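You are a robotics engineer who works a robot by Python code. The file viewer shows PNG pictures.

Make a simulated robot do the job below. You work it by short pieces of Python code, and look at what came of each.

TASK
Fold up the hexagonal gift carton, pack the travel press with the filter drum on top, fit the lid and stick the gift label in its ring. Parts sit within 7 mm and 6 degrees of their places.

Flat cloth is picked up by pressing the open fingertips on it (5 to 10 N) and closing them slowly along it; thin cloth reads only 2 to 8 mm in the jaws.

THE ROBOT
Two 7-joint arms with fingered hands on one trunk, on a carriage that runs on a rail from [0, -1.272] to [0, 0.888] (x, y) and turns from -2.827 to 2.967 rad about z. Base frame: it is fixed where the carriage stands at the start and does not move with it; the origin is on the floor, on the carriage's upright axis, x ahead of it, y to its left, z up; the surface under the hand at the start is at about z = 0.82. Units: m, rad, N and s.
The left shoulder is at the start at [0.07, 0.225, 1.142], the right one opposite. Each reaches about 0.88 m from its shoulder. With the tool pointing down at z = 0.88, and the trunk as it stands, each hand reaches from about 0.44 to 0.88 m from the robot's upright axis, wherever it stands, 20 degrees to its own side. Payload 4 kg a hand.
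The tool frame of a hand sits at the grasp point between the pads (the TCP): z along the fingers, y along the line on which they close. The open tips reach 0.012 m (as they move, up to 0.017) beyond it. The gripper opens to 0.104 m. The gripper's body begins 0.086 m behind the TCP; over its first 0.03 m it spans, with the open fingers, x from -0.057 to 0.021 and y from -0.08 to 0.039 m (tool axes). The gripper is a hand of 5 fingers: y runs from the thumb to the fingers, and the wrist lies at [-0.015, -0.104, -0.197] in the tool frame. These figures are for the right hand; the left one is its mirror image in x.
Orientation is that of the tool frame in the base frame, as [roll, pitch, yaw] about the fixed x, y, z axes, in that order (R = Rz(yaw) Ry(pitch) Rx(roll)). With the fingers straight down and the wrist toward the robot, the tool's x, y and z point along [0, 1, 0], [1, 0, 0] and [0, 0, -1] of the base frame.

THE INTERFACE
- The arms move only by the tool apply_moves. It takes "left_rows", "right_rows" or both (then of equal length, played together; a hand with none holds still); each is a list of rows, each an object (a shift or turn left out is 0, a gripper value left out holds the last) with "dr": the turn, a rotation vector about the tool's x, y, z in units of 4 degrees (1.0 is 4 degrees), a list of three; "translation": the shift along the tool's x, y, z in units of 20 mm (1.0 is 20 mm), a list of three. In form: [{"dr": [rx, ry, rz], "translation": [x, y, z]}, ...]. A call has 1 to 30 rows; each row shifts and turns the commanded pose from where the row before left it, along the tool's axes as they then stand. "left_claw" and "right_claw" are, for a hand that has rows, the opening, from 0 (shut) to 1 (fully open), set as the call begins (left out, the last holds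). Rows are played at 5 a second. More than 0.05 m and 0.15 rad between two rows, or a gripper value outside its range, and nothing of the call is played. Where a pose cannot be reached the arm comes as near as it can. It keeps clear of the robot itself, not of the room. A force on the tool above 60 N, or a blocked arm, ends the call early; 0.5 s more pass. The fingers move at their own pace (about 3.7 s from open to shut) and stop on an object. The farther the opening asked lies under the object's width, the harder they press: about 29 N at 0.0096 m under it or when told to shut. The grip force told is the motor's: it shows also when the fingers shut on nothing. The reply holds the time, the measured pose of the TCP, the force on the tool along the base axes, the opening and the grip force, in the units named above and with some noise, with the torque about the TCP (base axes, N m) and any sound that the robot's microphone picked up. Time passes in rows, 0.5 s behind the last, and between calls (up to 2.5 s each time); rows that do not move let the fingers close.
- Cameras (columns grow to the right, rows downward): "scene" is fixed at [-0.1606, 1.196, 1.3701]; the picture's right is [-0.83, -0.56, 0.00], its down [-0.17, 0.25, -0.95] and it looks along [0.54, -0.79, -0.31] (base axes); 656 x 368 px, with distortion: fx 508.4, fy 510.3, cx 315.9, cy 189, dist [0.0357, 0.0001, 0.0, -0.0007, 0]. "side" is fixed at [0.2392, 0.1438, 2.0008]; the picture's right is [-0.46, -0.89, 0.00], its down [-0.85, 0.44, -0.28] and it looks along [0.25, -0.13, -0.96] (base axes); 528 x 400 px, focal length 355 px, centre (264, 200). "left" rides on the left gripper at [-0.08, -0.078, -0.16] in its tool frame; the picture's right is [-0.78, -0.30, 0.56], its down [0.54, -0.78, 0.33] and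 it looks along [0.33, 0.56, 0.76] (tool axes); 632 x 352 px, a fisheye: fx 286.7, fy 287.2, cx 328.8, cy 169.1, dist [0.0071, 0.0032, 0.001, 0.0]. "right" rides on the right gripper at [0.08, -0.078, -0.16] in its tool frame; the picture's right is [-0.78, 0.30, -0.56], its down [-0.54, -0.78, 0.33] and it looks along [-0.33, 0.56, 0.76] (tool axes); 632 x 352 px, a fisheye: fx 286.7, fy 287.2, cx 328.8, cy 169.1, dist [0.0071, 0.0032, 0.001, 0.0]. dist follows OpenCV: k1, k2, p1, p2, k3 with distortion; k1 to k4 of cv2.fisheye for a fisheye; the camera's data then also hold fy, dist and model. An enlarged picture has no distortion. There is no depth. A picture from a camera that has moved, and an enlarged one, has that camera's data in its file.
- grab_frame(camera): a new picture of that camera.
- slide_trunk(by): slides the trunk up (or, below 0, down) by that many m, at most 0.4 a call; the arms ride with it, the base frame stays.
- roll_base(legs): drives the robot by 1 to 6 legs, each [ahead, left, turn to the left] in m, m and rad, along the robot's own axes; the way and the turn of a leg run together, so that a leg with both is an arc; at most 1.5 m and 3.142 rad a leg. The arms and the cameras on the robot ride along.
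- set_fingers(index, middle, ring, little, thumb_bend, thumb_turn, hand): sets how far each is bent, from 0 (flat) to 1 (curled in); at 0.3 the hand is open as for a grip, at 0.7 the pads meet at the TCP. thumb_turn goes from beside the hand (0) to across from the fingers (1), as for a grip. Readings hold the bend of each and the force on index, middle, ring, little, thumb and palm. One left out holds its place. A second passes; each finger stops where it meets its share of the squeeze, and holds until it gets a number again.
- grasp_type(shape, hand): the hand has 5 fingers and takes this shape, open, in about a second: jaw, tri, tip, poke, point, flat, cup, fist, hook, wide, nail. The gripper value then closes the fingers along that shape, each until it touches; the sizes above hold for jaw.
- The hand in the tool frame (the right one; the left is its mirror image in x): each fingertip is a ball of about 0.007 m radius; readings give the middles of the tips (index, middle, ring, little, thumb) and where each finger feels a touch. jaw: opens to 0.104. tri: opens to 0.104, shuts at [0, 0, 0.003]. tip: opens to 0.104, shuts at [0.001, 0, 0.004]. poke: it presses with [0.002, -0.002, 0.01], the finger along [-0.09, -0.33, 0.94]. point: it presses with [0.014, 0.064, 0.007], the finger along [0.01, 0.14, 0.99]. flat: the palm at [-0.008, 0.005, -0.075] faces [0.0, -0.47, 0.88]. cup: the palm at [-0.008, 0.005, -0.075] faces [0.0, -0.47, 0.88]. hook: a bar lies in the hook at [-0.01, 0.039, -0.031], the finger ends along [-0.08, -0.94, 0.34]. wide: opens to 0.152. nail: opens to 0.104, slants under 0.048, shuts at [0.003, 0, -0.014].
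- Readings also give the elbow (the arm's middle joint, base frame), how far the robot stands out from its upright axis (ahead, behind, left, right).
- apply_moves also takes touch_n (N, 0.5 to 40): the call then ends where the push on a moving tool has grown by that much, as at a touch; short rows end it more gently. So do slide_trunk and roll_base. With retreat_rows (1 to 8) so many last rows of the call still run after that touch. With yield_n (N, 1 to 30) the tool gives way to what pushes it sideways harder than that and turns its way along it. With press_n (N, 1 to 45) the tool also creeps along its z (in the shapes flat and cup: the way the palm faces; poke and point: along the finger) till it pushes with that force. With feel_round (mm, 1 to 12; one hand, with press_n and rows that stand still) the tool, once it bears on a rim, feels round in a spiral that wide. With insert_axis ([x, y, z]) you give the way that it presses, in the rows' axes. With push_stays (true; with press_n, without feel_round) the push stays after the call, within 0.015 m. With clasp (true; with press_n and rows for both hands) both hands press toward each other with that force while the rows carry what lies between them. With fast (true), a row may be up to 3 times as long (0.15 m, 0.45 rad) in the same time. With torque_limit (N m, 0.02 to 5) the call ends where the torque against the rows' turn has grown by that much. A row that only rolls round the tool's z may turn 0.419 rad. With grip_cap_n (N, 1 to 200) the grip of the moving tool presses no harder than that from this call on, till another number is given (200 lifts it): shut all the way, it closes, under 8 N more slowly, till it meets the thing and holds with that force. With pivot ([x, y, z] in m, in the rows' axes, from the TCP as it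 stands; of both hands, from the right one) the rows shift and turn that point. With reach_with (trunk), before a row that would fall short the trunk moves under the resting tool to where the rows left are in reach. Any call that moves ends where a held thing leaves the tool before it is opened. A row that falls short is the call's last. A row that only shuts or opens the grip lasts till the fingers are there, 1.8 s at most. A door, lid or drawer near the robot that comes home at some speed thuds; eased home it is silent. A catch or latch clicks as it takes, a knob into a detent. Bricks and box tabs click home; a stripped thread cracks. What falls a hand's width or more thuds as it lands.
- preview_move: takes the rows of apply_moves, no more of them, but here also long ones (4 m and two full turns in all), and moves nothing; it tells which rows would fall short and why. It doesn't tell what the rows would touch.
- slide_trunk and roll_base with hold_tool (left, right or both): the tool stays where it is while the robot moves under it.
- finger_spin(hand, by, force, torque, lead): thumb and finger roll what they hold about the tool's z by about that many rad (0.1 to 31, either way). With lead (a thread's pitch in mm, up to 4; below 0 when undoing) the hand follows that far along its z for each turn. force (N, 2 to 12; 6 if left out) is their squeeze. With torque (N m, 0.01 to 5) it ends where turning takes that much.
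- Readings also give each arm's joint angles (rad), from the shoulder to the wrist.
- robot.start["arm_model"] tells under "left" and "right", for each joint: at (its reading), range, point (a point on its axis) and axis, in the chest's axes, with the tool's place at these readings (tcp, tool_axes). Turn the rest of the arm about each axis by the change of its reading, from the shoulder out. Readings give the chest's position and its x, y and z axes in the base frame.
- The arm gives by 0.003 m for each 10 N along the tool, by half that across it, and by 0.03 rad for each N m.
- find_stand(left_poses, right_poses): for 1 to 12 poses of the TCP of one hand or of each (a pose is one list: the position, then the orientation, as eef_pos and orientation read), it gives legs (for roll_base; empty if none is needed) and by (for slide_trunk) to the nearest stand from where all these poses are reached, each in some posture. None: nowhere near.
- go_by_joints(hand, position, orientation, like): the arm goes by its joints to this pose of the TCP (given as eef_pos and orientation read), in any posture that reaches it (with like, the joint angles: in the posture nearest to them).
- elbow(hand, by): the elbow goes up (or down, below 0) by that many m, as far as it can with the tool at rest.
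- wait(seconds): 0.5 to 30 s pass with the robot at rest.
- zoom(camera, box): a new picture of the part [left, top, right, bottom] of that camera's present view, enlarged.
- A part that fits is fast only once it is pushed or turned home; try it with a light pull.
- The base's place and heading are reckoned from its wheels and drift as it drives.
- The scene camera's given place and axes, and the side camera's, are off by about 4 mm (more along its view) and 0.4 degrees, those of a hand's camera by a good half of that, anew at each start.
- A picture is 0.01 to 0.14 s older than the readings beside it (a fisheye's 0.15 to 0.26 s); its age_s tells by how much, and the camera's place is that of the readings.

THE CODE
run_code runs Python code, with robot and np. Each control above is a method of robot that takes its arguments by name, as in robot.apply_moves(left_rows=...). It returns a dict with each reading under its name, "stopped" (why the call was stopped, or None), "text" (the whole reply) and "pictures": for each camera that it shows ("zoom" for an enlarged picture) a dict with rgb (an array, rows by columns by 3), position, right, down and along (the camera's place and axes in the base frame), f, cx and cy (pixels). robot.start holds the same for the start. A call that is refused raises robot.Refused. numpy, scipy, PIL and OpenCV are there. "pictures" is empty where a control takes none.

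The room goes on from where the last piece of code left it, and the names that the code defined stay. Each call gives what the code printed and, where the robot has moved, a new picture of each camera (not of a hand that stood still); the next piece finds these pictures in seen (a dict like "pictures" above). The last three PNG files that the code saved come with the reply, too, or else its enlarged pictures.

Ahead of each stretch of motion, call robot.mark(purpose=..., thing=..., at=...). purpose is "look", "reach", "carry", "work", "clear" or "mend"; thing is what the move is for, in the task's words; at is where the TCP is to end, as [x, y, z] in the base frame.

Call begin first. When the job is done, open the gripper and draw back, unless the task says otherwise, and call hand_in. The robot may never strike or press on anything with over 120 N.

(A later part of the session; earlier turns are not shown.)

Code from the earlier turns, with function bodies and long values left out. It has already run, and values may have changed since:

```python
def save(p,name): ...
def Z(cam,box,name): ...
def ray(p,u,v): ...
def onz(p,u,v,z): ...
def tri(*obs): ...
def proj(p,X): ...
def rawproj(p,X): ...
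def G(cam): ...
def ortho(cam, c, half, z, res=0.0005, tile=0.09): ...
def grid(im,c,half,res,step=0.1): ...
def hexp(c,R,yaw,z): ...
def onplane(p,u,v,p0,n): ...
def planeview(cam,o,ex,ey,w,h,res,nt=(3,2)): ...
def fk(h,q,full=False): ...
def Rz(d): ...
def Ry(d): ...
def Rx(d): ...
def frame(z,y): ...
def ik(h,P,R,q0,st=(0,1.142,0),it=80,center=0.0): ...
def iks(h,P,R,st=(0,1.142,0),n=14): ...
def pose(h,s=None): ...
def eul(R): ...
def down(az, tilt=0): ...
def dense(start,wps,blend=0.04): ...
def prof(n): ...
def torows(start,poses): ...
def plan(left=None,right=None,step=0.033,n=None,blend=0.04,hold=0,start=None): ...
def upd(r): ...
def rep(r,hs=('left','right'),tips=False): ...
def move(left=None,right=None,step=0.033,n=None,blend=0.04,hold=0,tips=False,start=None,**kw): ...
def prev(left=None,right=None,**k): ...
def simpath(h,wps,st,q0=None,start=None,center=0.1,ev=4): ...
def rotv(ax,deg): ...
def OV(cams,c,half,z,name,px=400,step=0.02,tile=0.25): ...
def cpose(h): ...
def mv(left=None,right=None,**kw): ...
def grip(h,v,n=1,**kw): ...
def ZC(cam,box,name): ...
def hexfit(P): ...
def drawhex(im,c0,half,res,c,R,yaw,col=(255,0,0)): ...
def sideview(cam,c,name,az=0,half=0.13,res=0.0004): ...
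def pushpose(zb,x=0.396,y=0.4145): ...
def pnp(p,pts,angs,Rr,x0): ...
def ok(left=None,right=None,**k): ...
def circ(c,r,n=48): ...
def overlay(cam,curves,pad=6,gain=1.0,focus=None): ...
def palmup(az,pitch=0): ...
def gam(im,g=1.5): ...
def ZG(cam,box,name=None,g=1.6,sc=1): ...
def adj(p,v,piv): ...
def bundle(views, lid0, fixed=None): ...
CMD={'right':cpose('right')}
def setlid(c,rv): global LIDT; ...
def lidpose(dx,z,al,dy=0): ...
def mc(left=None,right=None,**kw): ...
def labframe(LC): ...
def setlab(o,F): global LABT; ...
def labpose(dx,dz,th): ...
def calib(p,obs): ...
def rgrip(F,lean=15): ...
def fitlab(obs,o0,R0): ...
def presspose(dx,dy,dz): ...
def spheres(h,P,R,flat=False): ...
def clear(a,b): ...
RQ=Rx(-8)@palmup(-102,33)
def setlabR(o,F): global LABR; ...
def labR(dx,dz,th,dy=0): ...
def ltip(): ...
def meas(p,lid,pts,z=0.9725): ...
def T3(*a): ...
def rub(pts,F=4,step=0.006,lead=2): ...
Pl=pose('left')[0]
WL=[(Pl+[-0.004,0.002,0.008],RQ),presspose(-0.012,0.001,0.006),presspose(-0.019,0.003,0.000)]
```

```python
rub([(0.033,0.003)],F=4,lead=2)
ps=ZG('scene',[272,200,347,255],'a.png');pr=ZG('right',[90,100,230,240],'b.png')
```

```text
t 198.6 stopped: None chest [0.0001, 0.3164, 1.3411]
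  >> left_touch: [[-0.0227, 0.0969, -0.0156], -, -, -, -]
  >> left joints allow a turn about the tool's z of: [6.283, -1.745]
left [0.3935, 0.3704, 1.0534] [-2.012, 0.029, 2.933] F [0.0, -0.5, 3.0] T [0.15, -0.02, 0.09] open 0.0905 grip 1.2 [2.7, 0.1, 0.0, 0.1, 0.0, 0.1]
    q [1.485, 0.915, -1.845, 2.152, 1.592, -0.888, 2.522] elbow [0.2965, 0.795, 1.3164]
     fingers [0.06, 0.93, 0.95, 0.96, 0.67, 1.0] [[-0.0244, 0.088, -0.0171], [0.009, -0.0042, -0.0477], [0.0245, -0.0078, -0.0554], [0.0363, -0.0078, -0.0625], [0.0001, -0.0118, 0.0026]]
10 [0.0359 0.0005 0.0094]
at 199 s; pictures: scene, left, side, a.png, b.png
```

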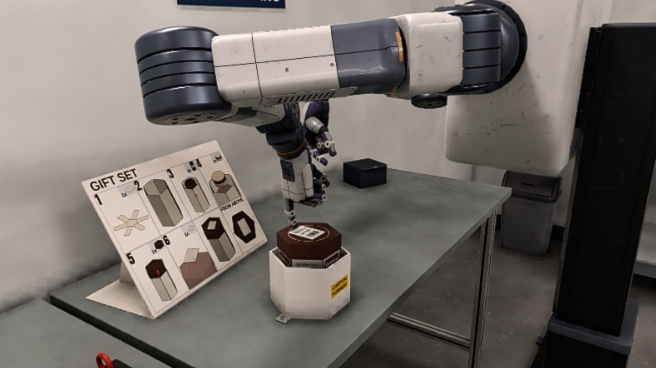

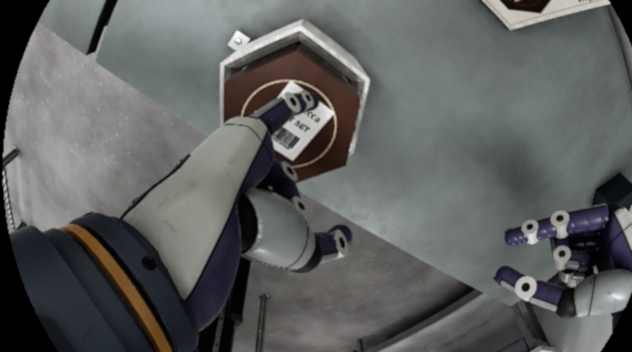

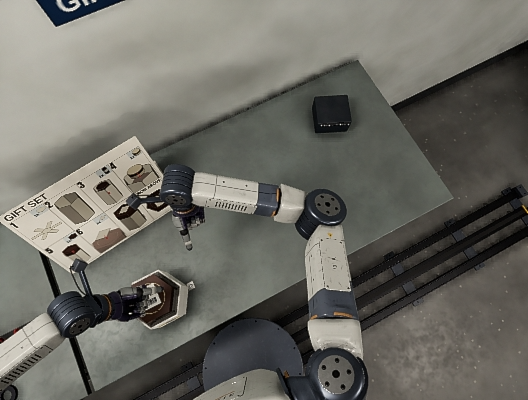

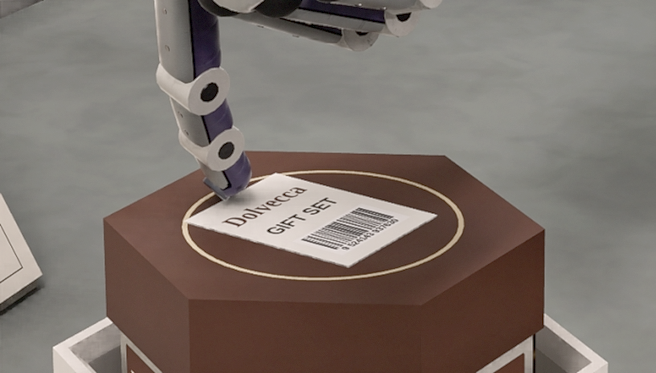

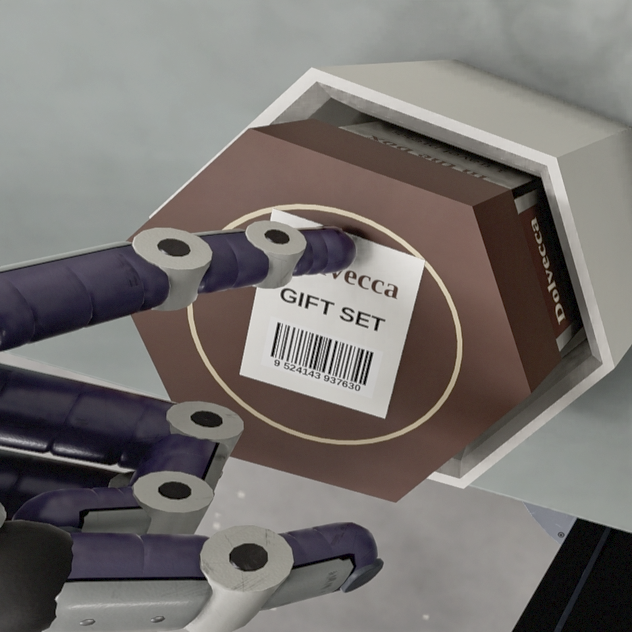

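```python
Pl=pose('left')[0];P0,R0=CMD['right']
WL=[(Pl+[0,0.003,0.05],RQ),(np.array([0.40,0.56,1.17]),Rz(25)@RQ)]
WR=[(P0+[0,-0.05,0.03],R0)]
if ok(left=WL,right=WR,n=12):
    robot.mark(purpose='clear',thing='gift label',at=[float(x) for x in WL[-1][0]])
    r=mc(left=WL,right=WR,n=12,left_claw=1.0,right_claw=1.0,tips=True)
ps=ZG('scene',[255,205,370,330],'a.png',sc=2);pd=ZG('side',[125,266,198,332],'b.png',sc=2);pr=ZG('right',[60,100,200,240],'c.png')
```

```text
t 201.4 stopped: None chest [-0.0002, 0.3168, 1.3396]
  >> left joints allow a turn about the tool's z of: [1.396, -1.222]
  >> right joints allow a turn about the tool's z of: [1.571, -2.443]
left [0.4007, 0.5628, 1.1677] [-2.003, 0.034, -2.912] F [-0.5, -0.1, 0.3] T [-0.01, 0.01, 0.01] open 0.0971 grip 0.0 [0.0, 0.0, 0.1, 0.1, 0.0, 0.1]
    q [1.658, 1.58, -1.641, 2.274, 1.866, -1.175, 2.44] elbow [0.0954, 0.8827, 1.3392]
     tip [0.3, 0.93, 0.95, 0.96, 0.34, 0.97] [[-0.0004, 0.0578, 0.0024], [0.009, -0.0042, -0.0477], [0.0245, -0.0078, -0.0554], [0.0363, -0.0078, -0.0625], [-0.0014, -0.0594, 0.0016]]
right [0.468, 0.1958, 1.1094] [-2.298, -0.083, 1.298] F [0.4, -0.3, -0.5] T [0.01, 0.0, 0.04] open 0.0955 grip 0.0 [0.0, 0.0, 0.0, 0.0, 0.0, 0.1]
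    q [1.21, 0.634, -1.136, 1.681, 1.52, -1.794, 1.253] elbow [0.3369, -0.0969, 1.2488]
     tip [0.32, 0.93, 0.95, 0.96, 0.34, 0.97] [[0.0, 0.056, 0.0026], [-0.0083, -0.0041, -0.0471], [-0.0248, -0.0068, -0.0559], [-0.0356, -0.008, -0.0624], [0.0003, -0.0597, 0.0012]]
   err left [ 0.0007  0.0028 -0.0023] [-0.3 -0.4  0. ]
   err right [-0.0012 -0.0003  0.0016] [-0.2 -0.2 -0. ]
at 202 s; pictures: scene, right, left, side, a.png, b.png, c.png
```

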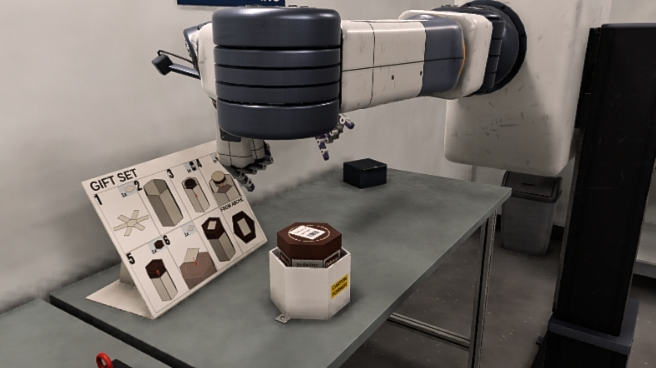

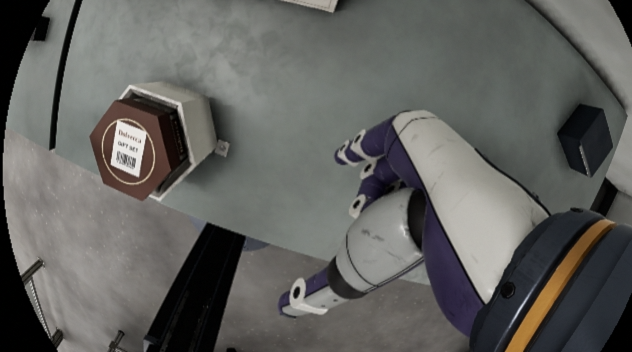

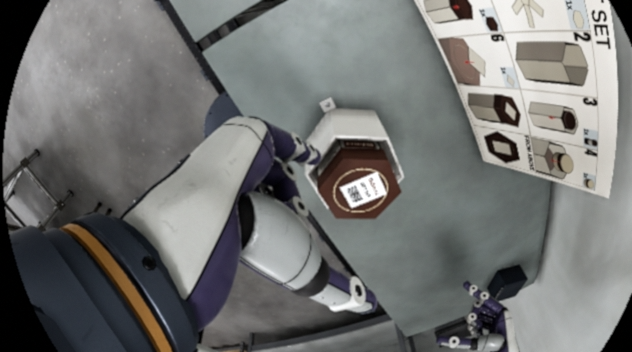

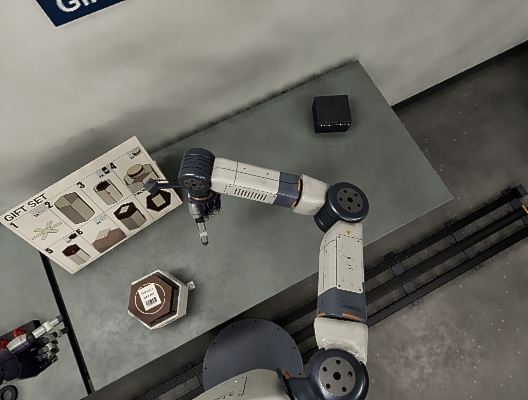

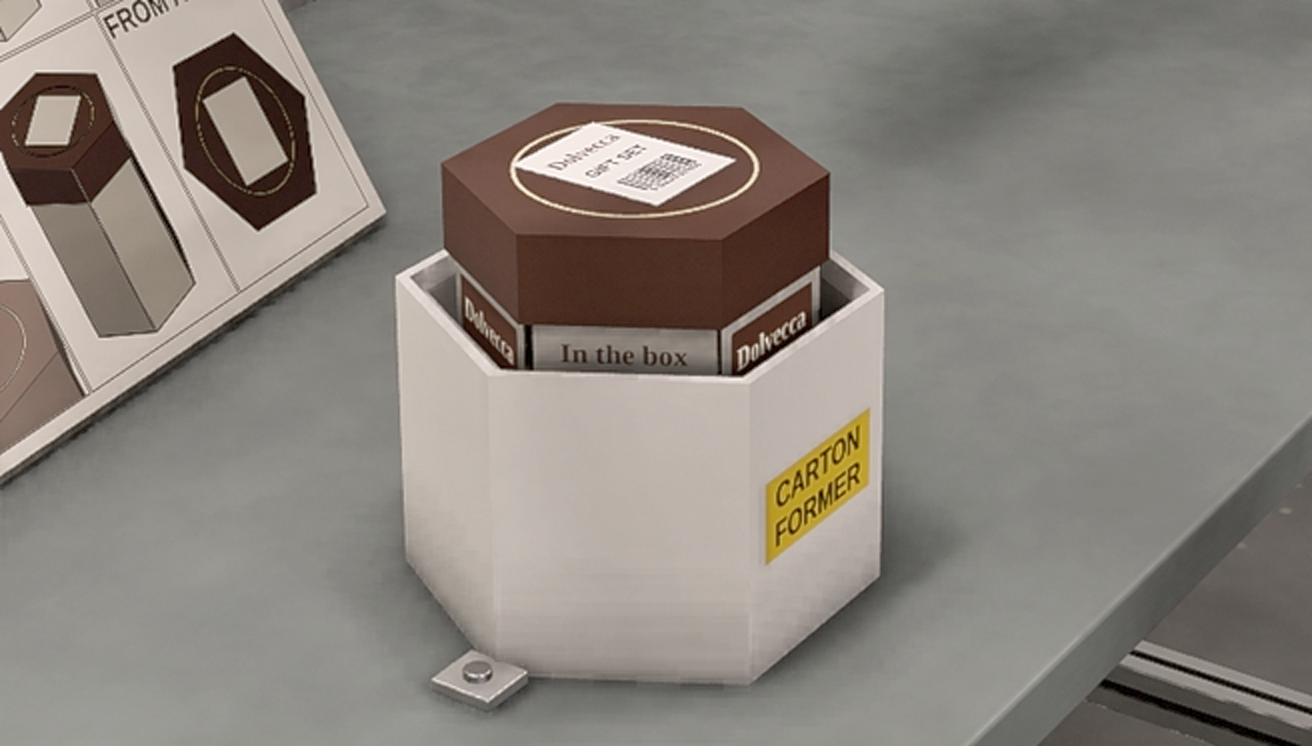

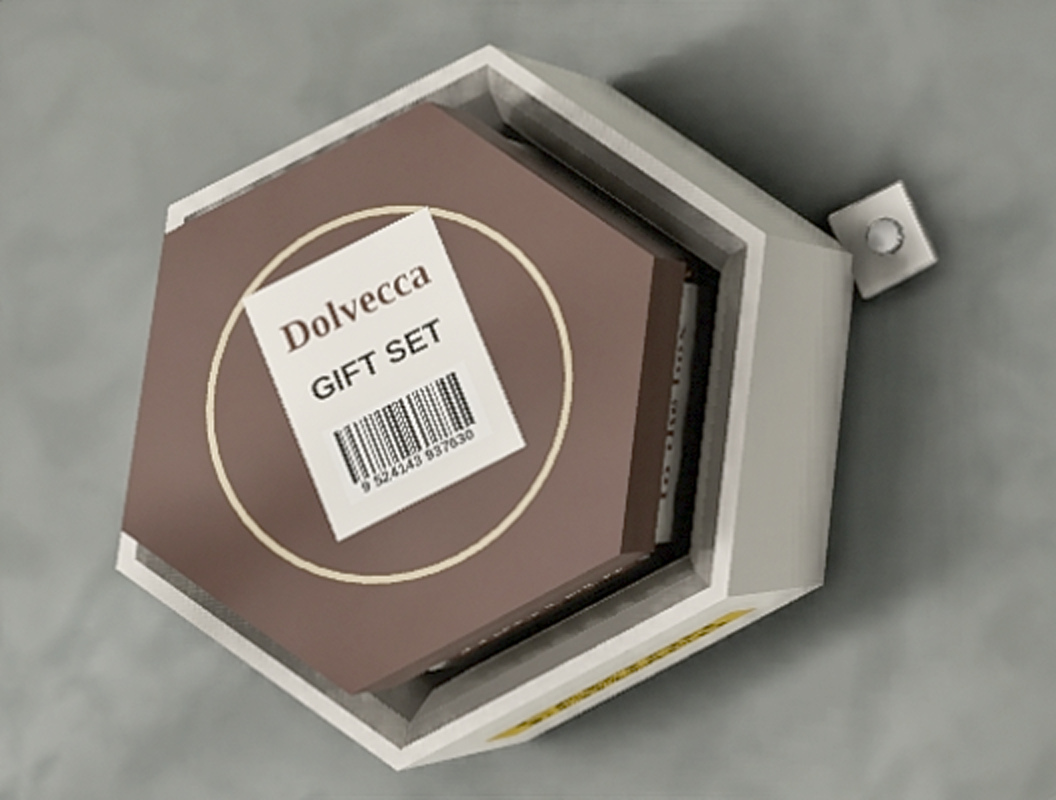

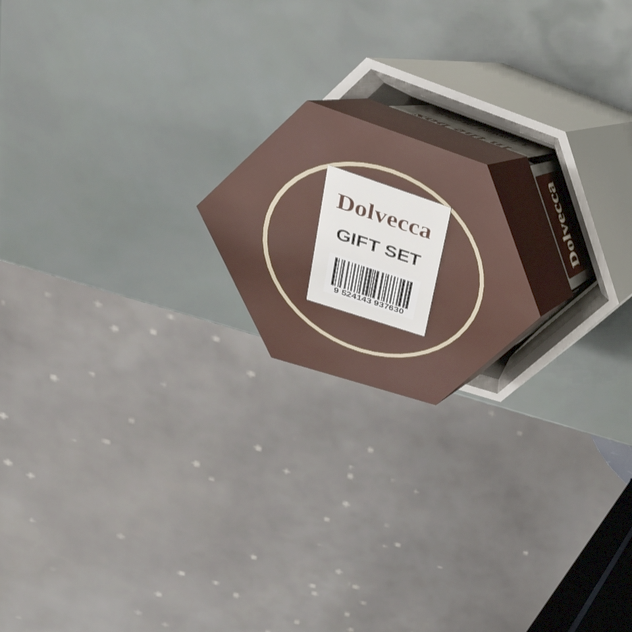

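```python
lid_d={30:(166,234),90:(122,530),150:(350,693),210:(621,553),270:(654,258),330:(428,100)}
lid_s={30:(441,163),90:(517,235),150:(723,238),210:(831,172),270:(743,107),330:(558,103)}
Ld=np.array([onz(pd,*uv,0.9725) for uv in lid_d.values()]);c=Ld.mean(0)
lyaw=np.mean([((np.degrees(np.arctan2(*(x-c)[[1,0]]))-a+180)%360)-180 for x,a in zip(Ld,lid_d)])
Lb=np.array([onz(pd,*uv,0.9730) for uv in [(243,298),(427,208),(526,445),(338,542)]])
ax_=(Lb[0]+Lb[1]-Lb[2]-Lb[3])/2
print('lid',c,lyaw,'label off',Lb.mean(0)-c,'yaw',np.degrees(np.arctan2(ax_[1],ax_[0]))-lyaw,np.linalg.norm(ax_))
for a in lid_d: print(a,tri((pd,*lid_d[a]),(ps,*lid_s[a])))
ZG('scene',[80,130,280,325],'a.png',sc=2);ZG('left',[310,125,420,235],'b.png')
```

```text
lid [0.3983 0.4175 0.9725] -0.1823586134716114 label off [ 0.0047 -0.0004  0.0005] yaw -0.4166608147171881 0.059969322296981264
30 (array([0.4554, 0.4504, 0.9715]), [0.0002, 0.0002])
90 (array([0.3983, 0.4835, 0.9716]), [0.0003, 0.0003])
150 (array([0.3415, 0.4505, 0.9727]), [0.0002, 0.0002])
210 (array([0.3414, 0.3846, 0.9722]), [0.0002, 0.0002])
270 (array([0.3979, 0.3519, 0.9722]), [0.0, 0.0])
330 (array([0.4553, 0.3844, 0.9717]), [0.0004, 0.0004])
at 205 s; pictures: a.png, b.png
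```

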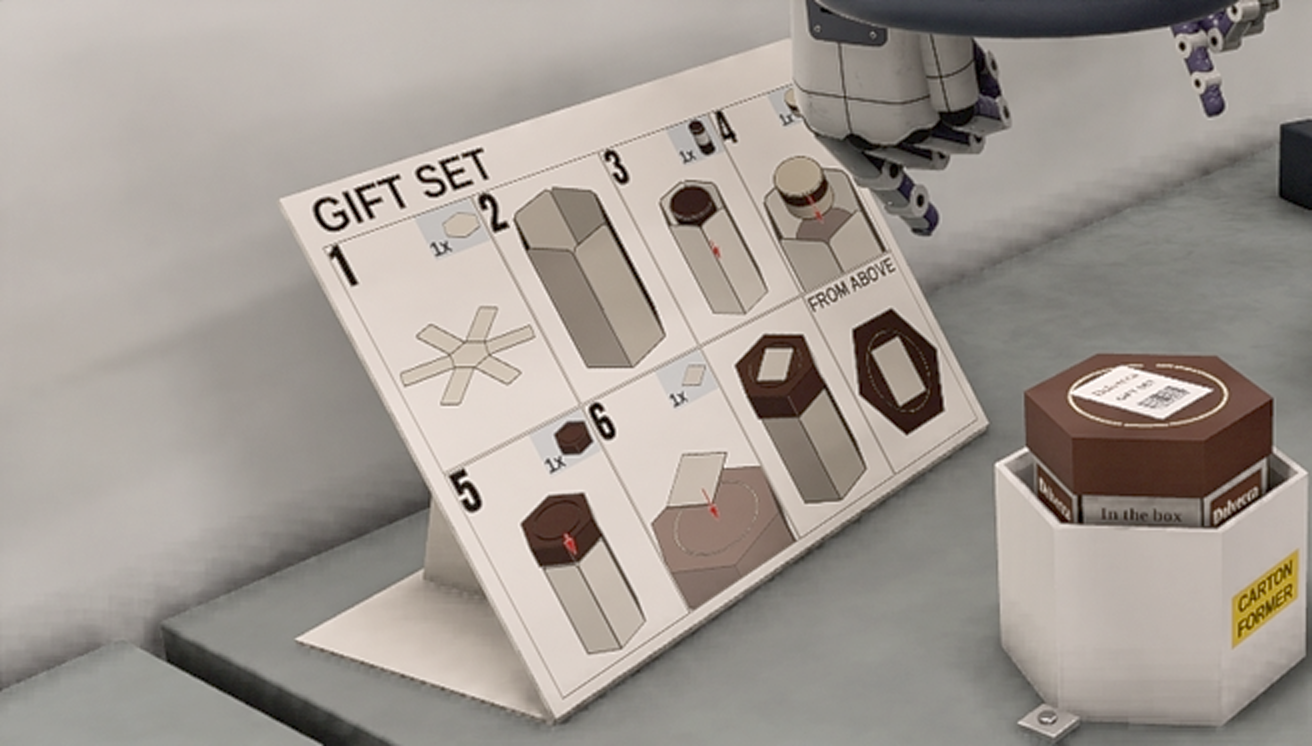

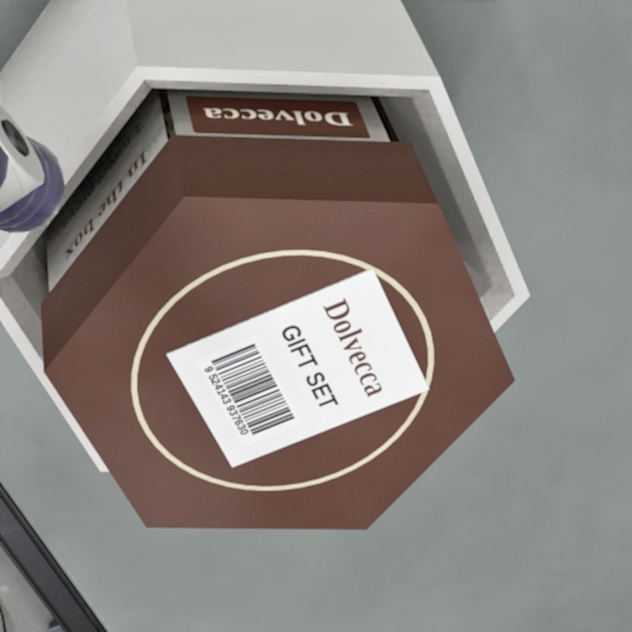

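Request:
hand_in()

```text
Handed in.
```

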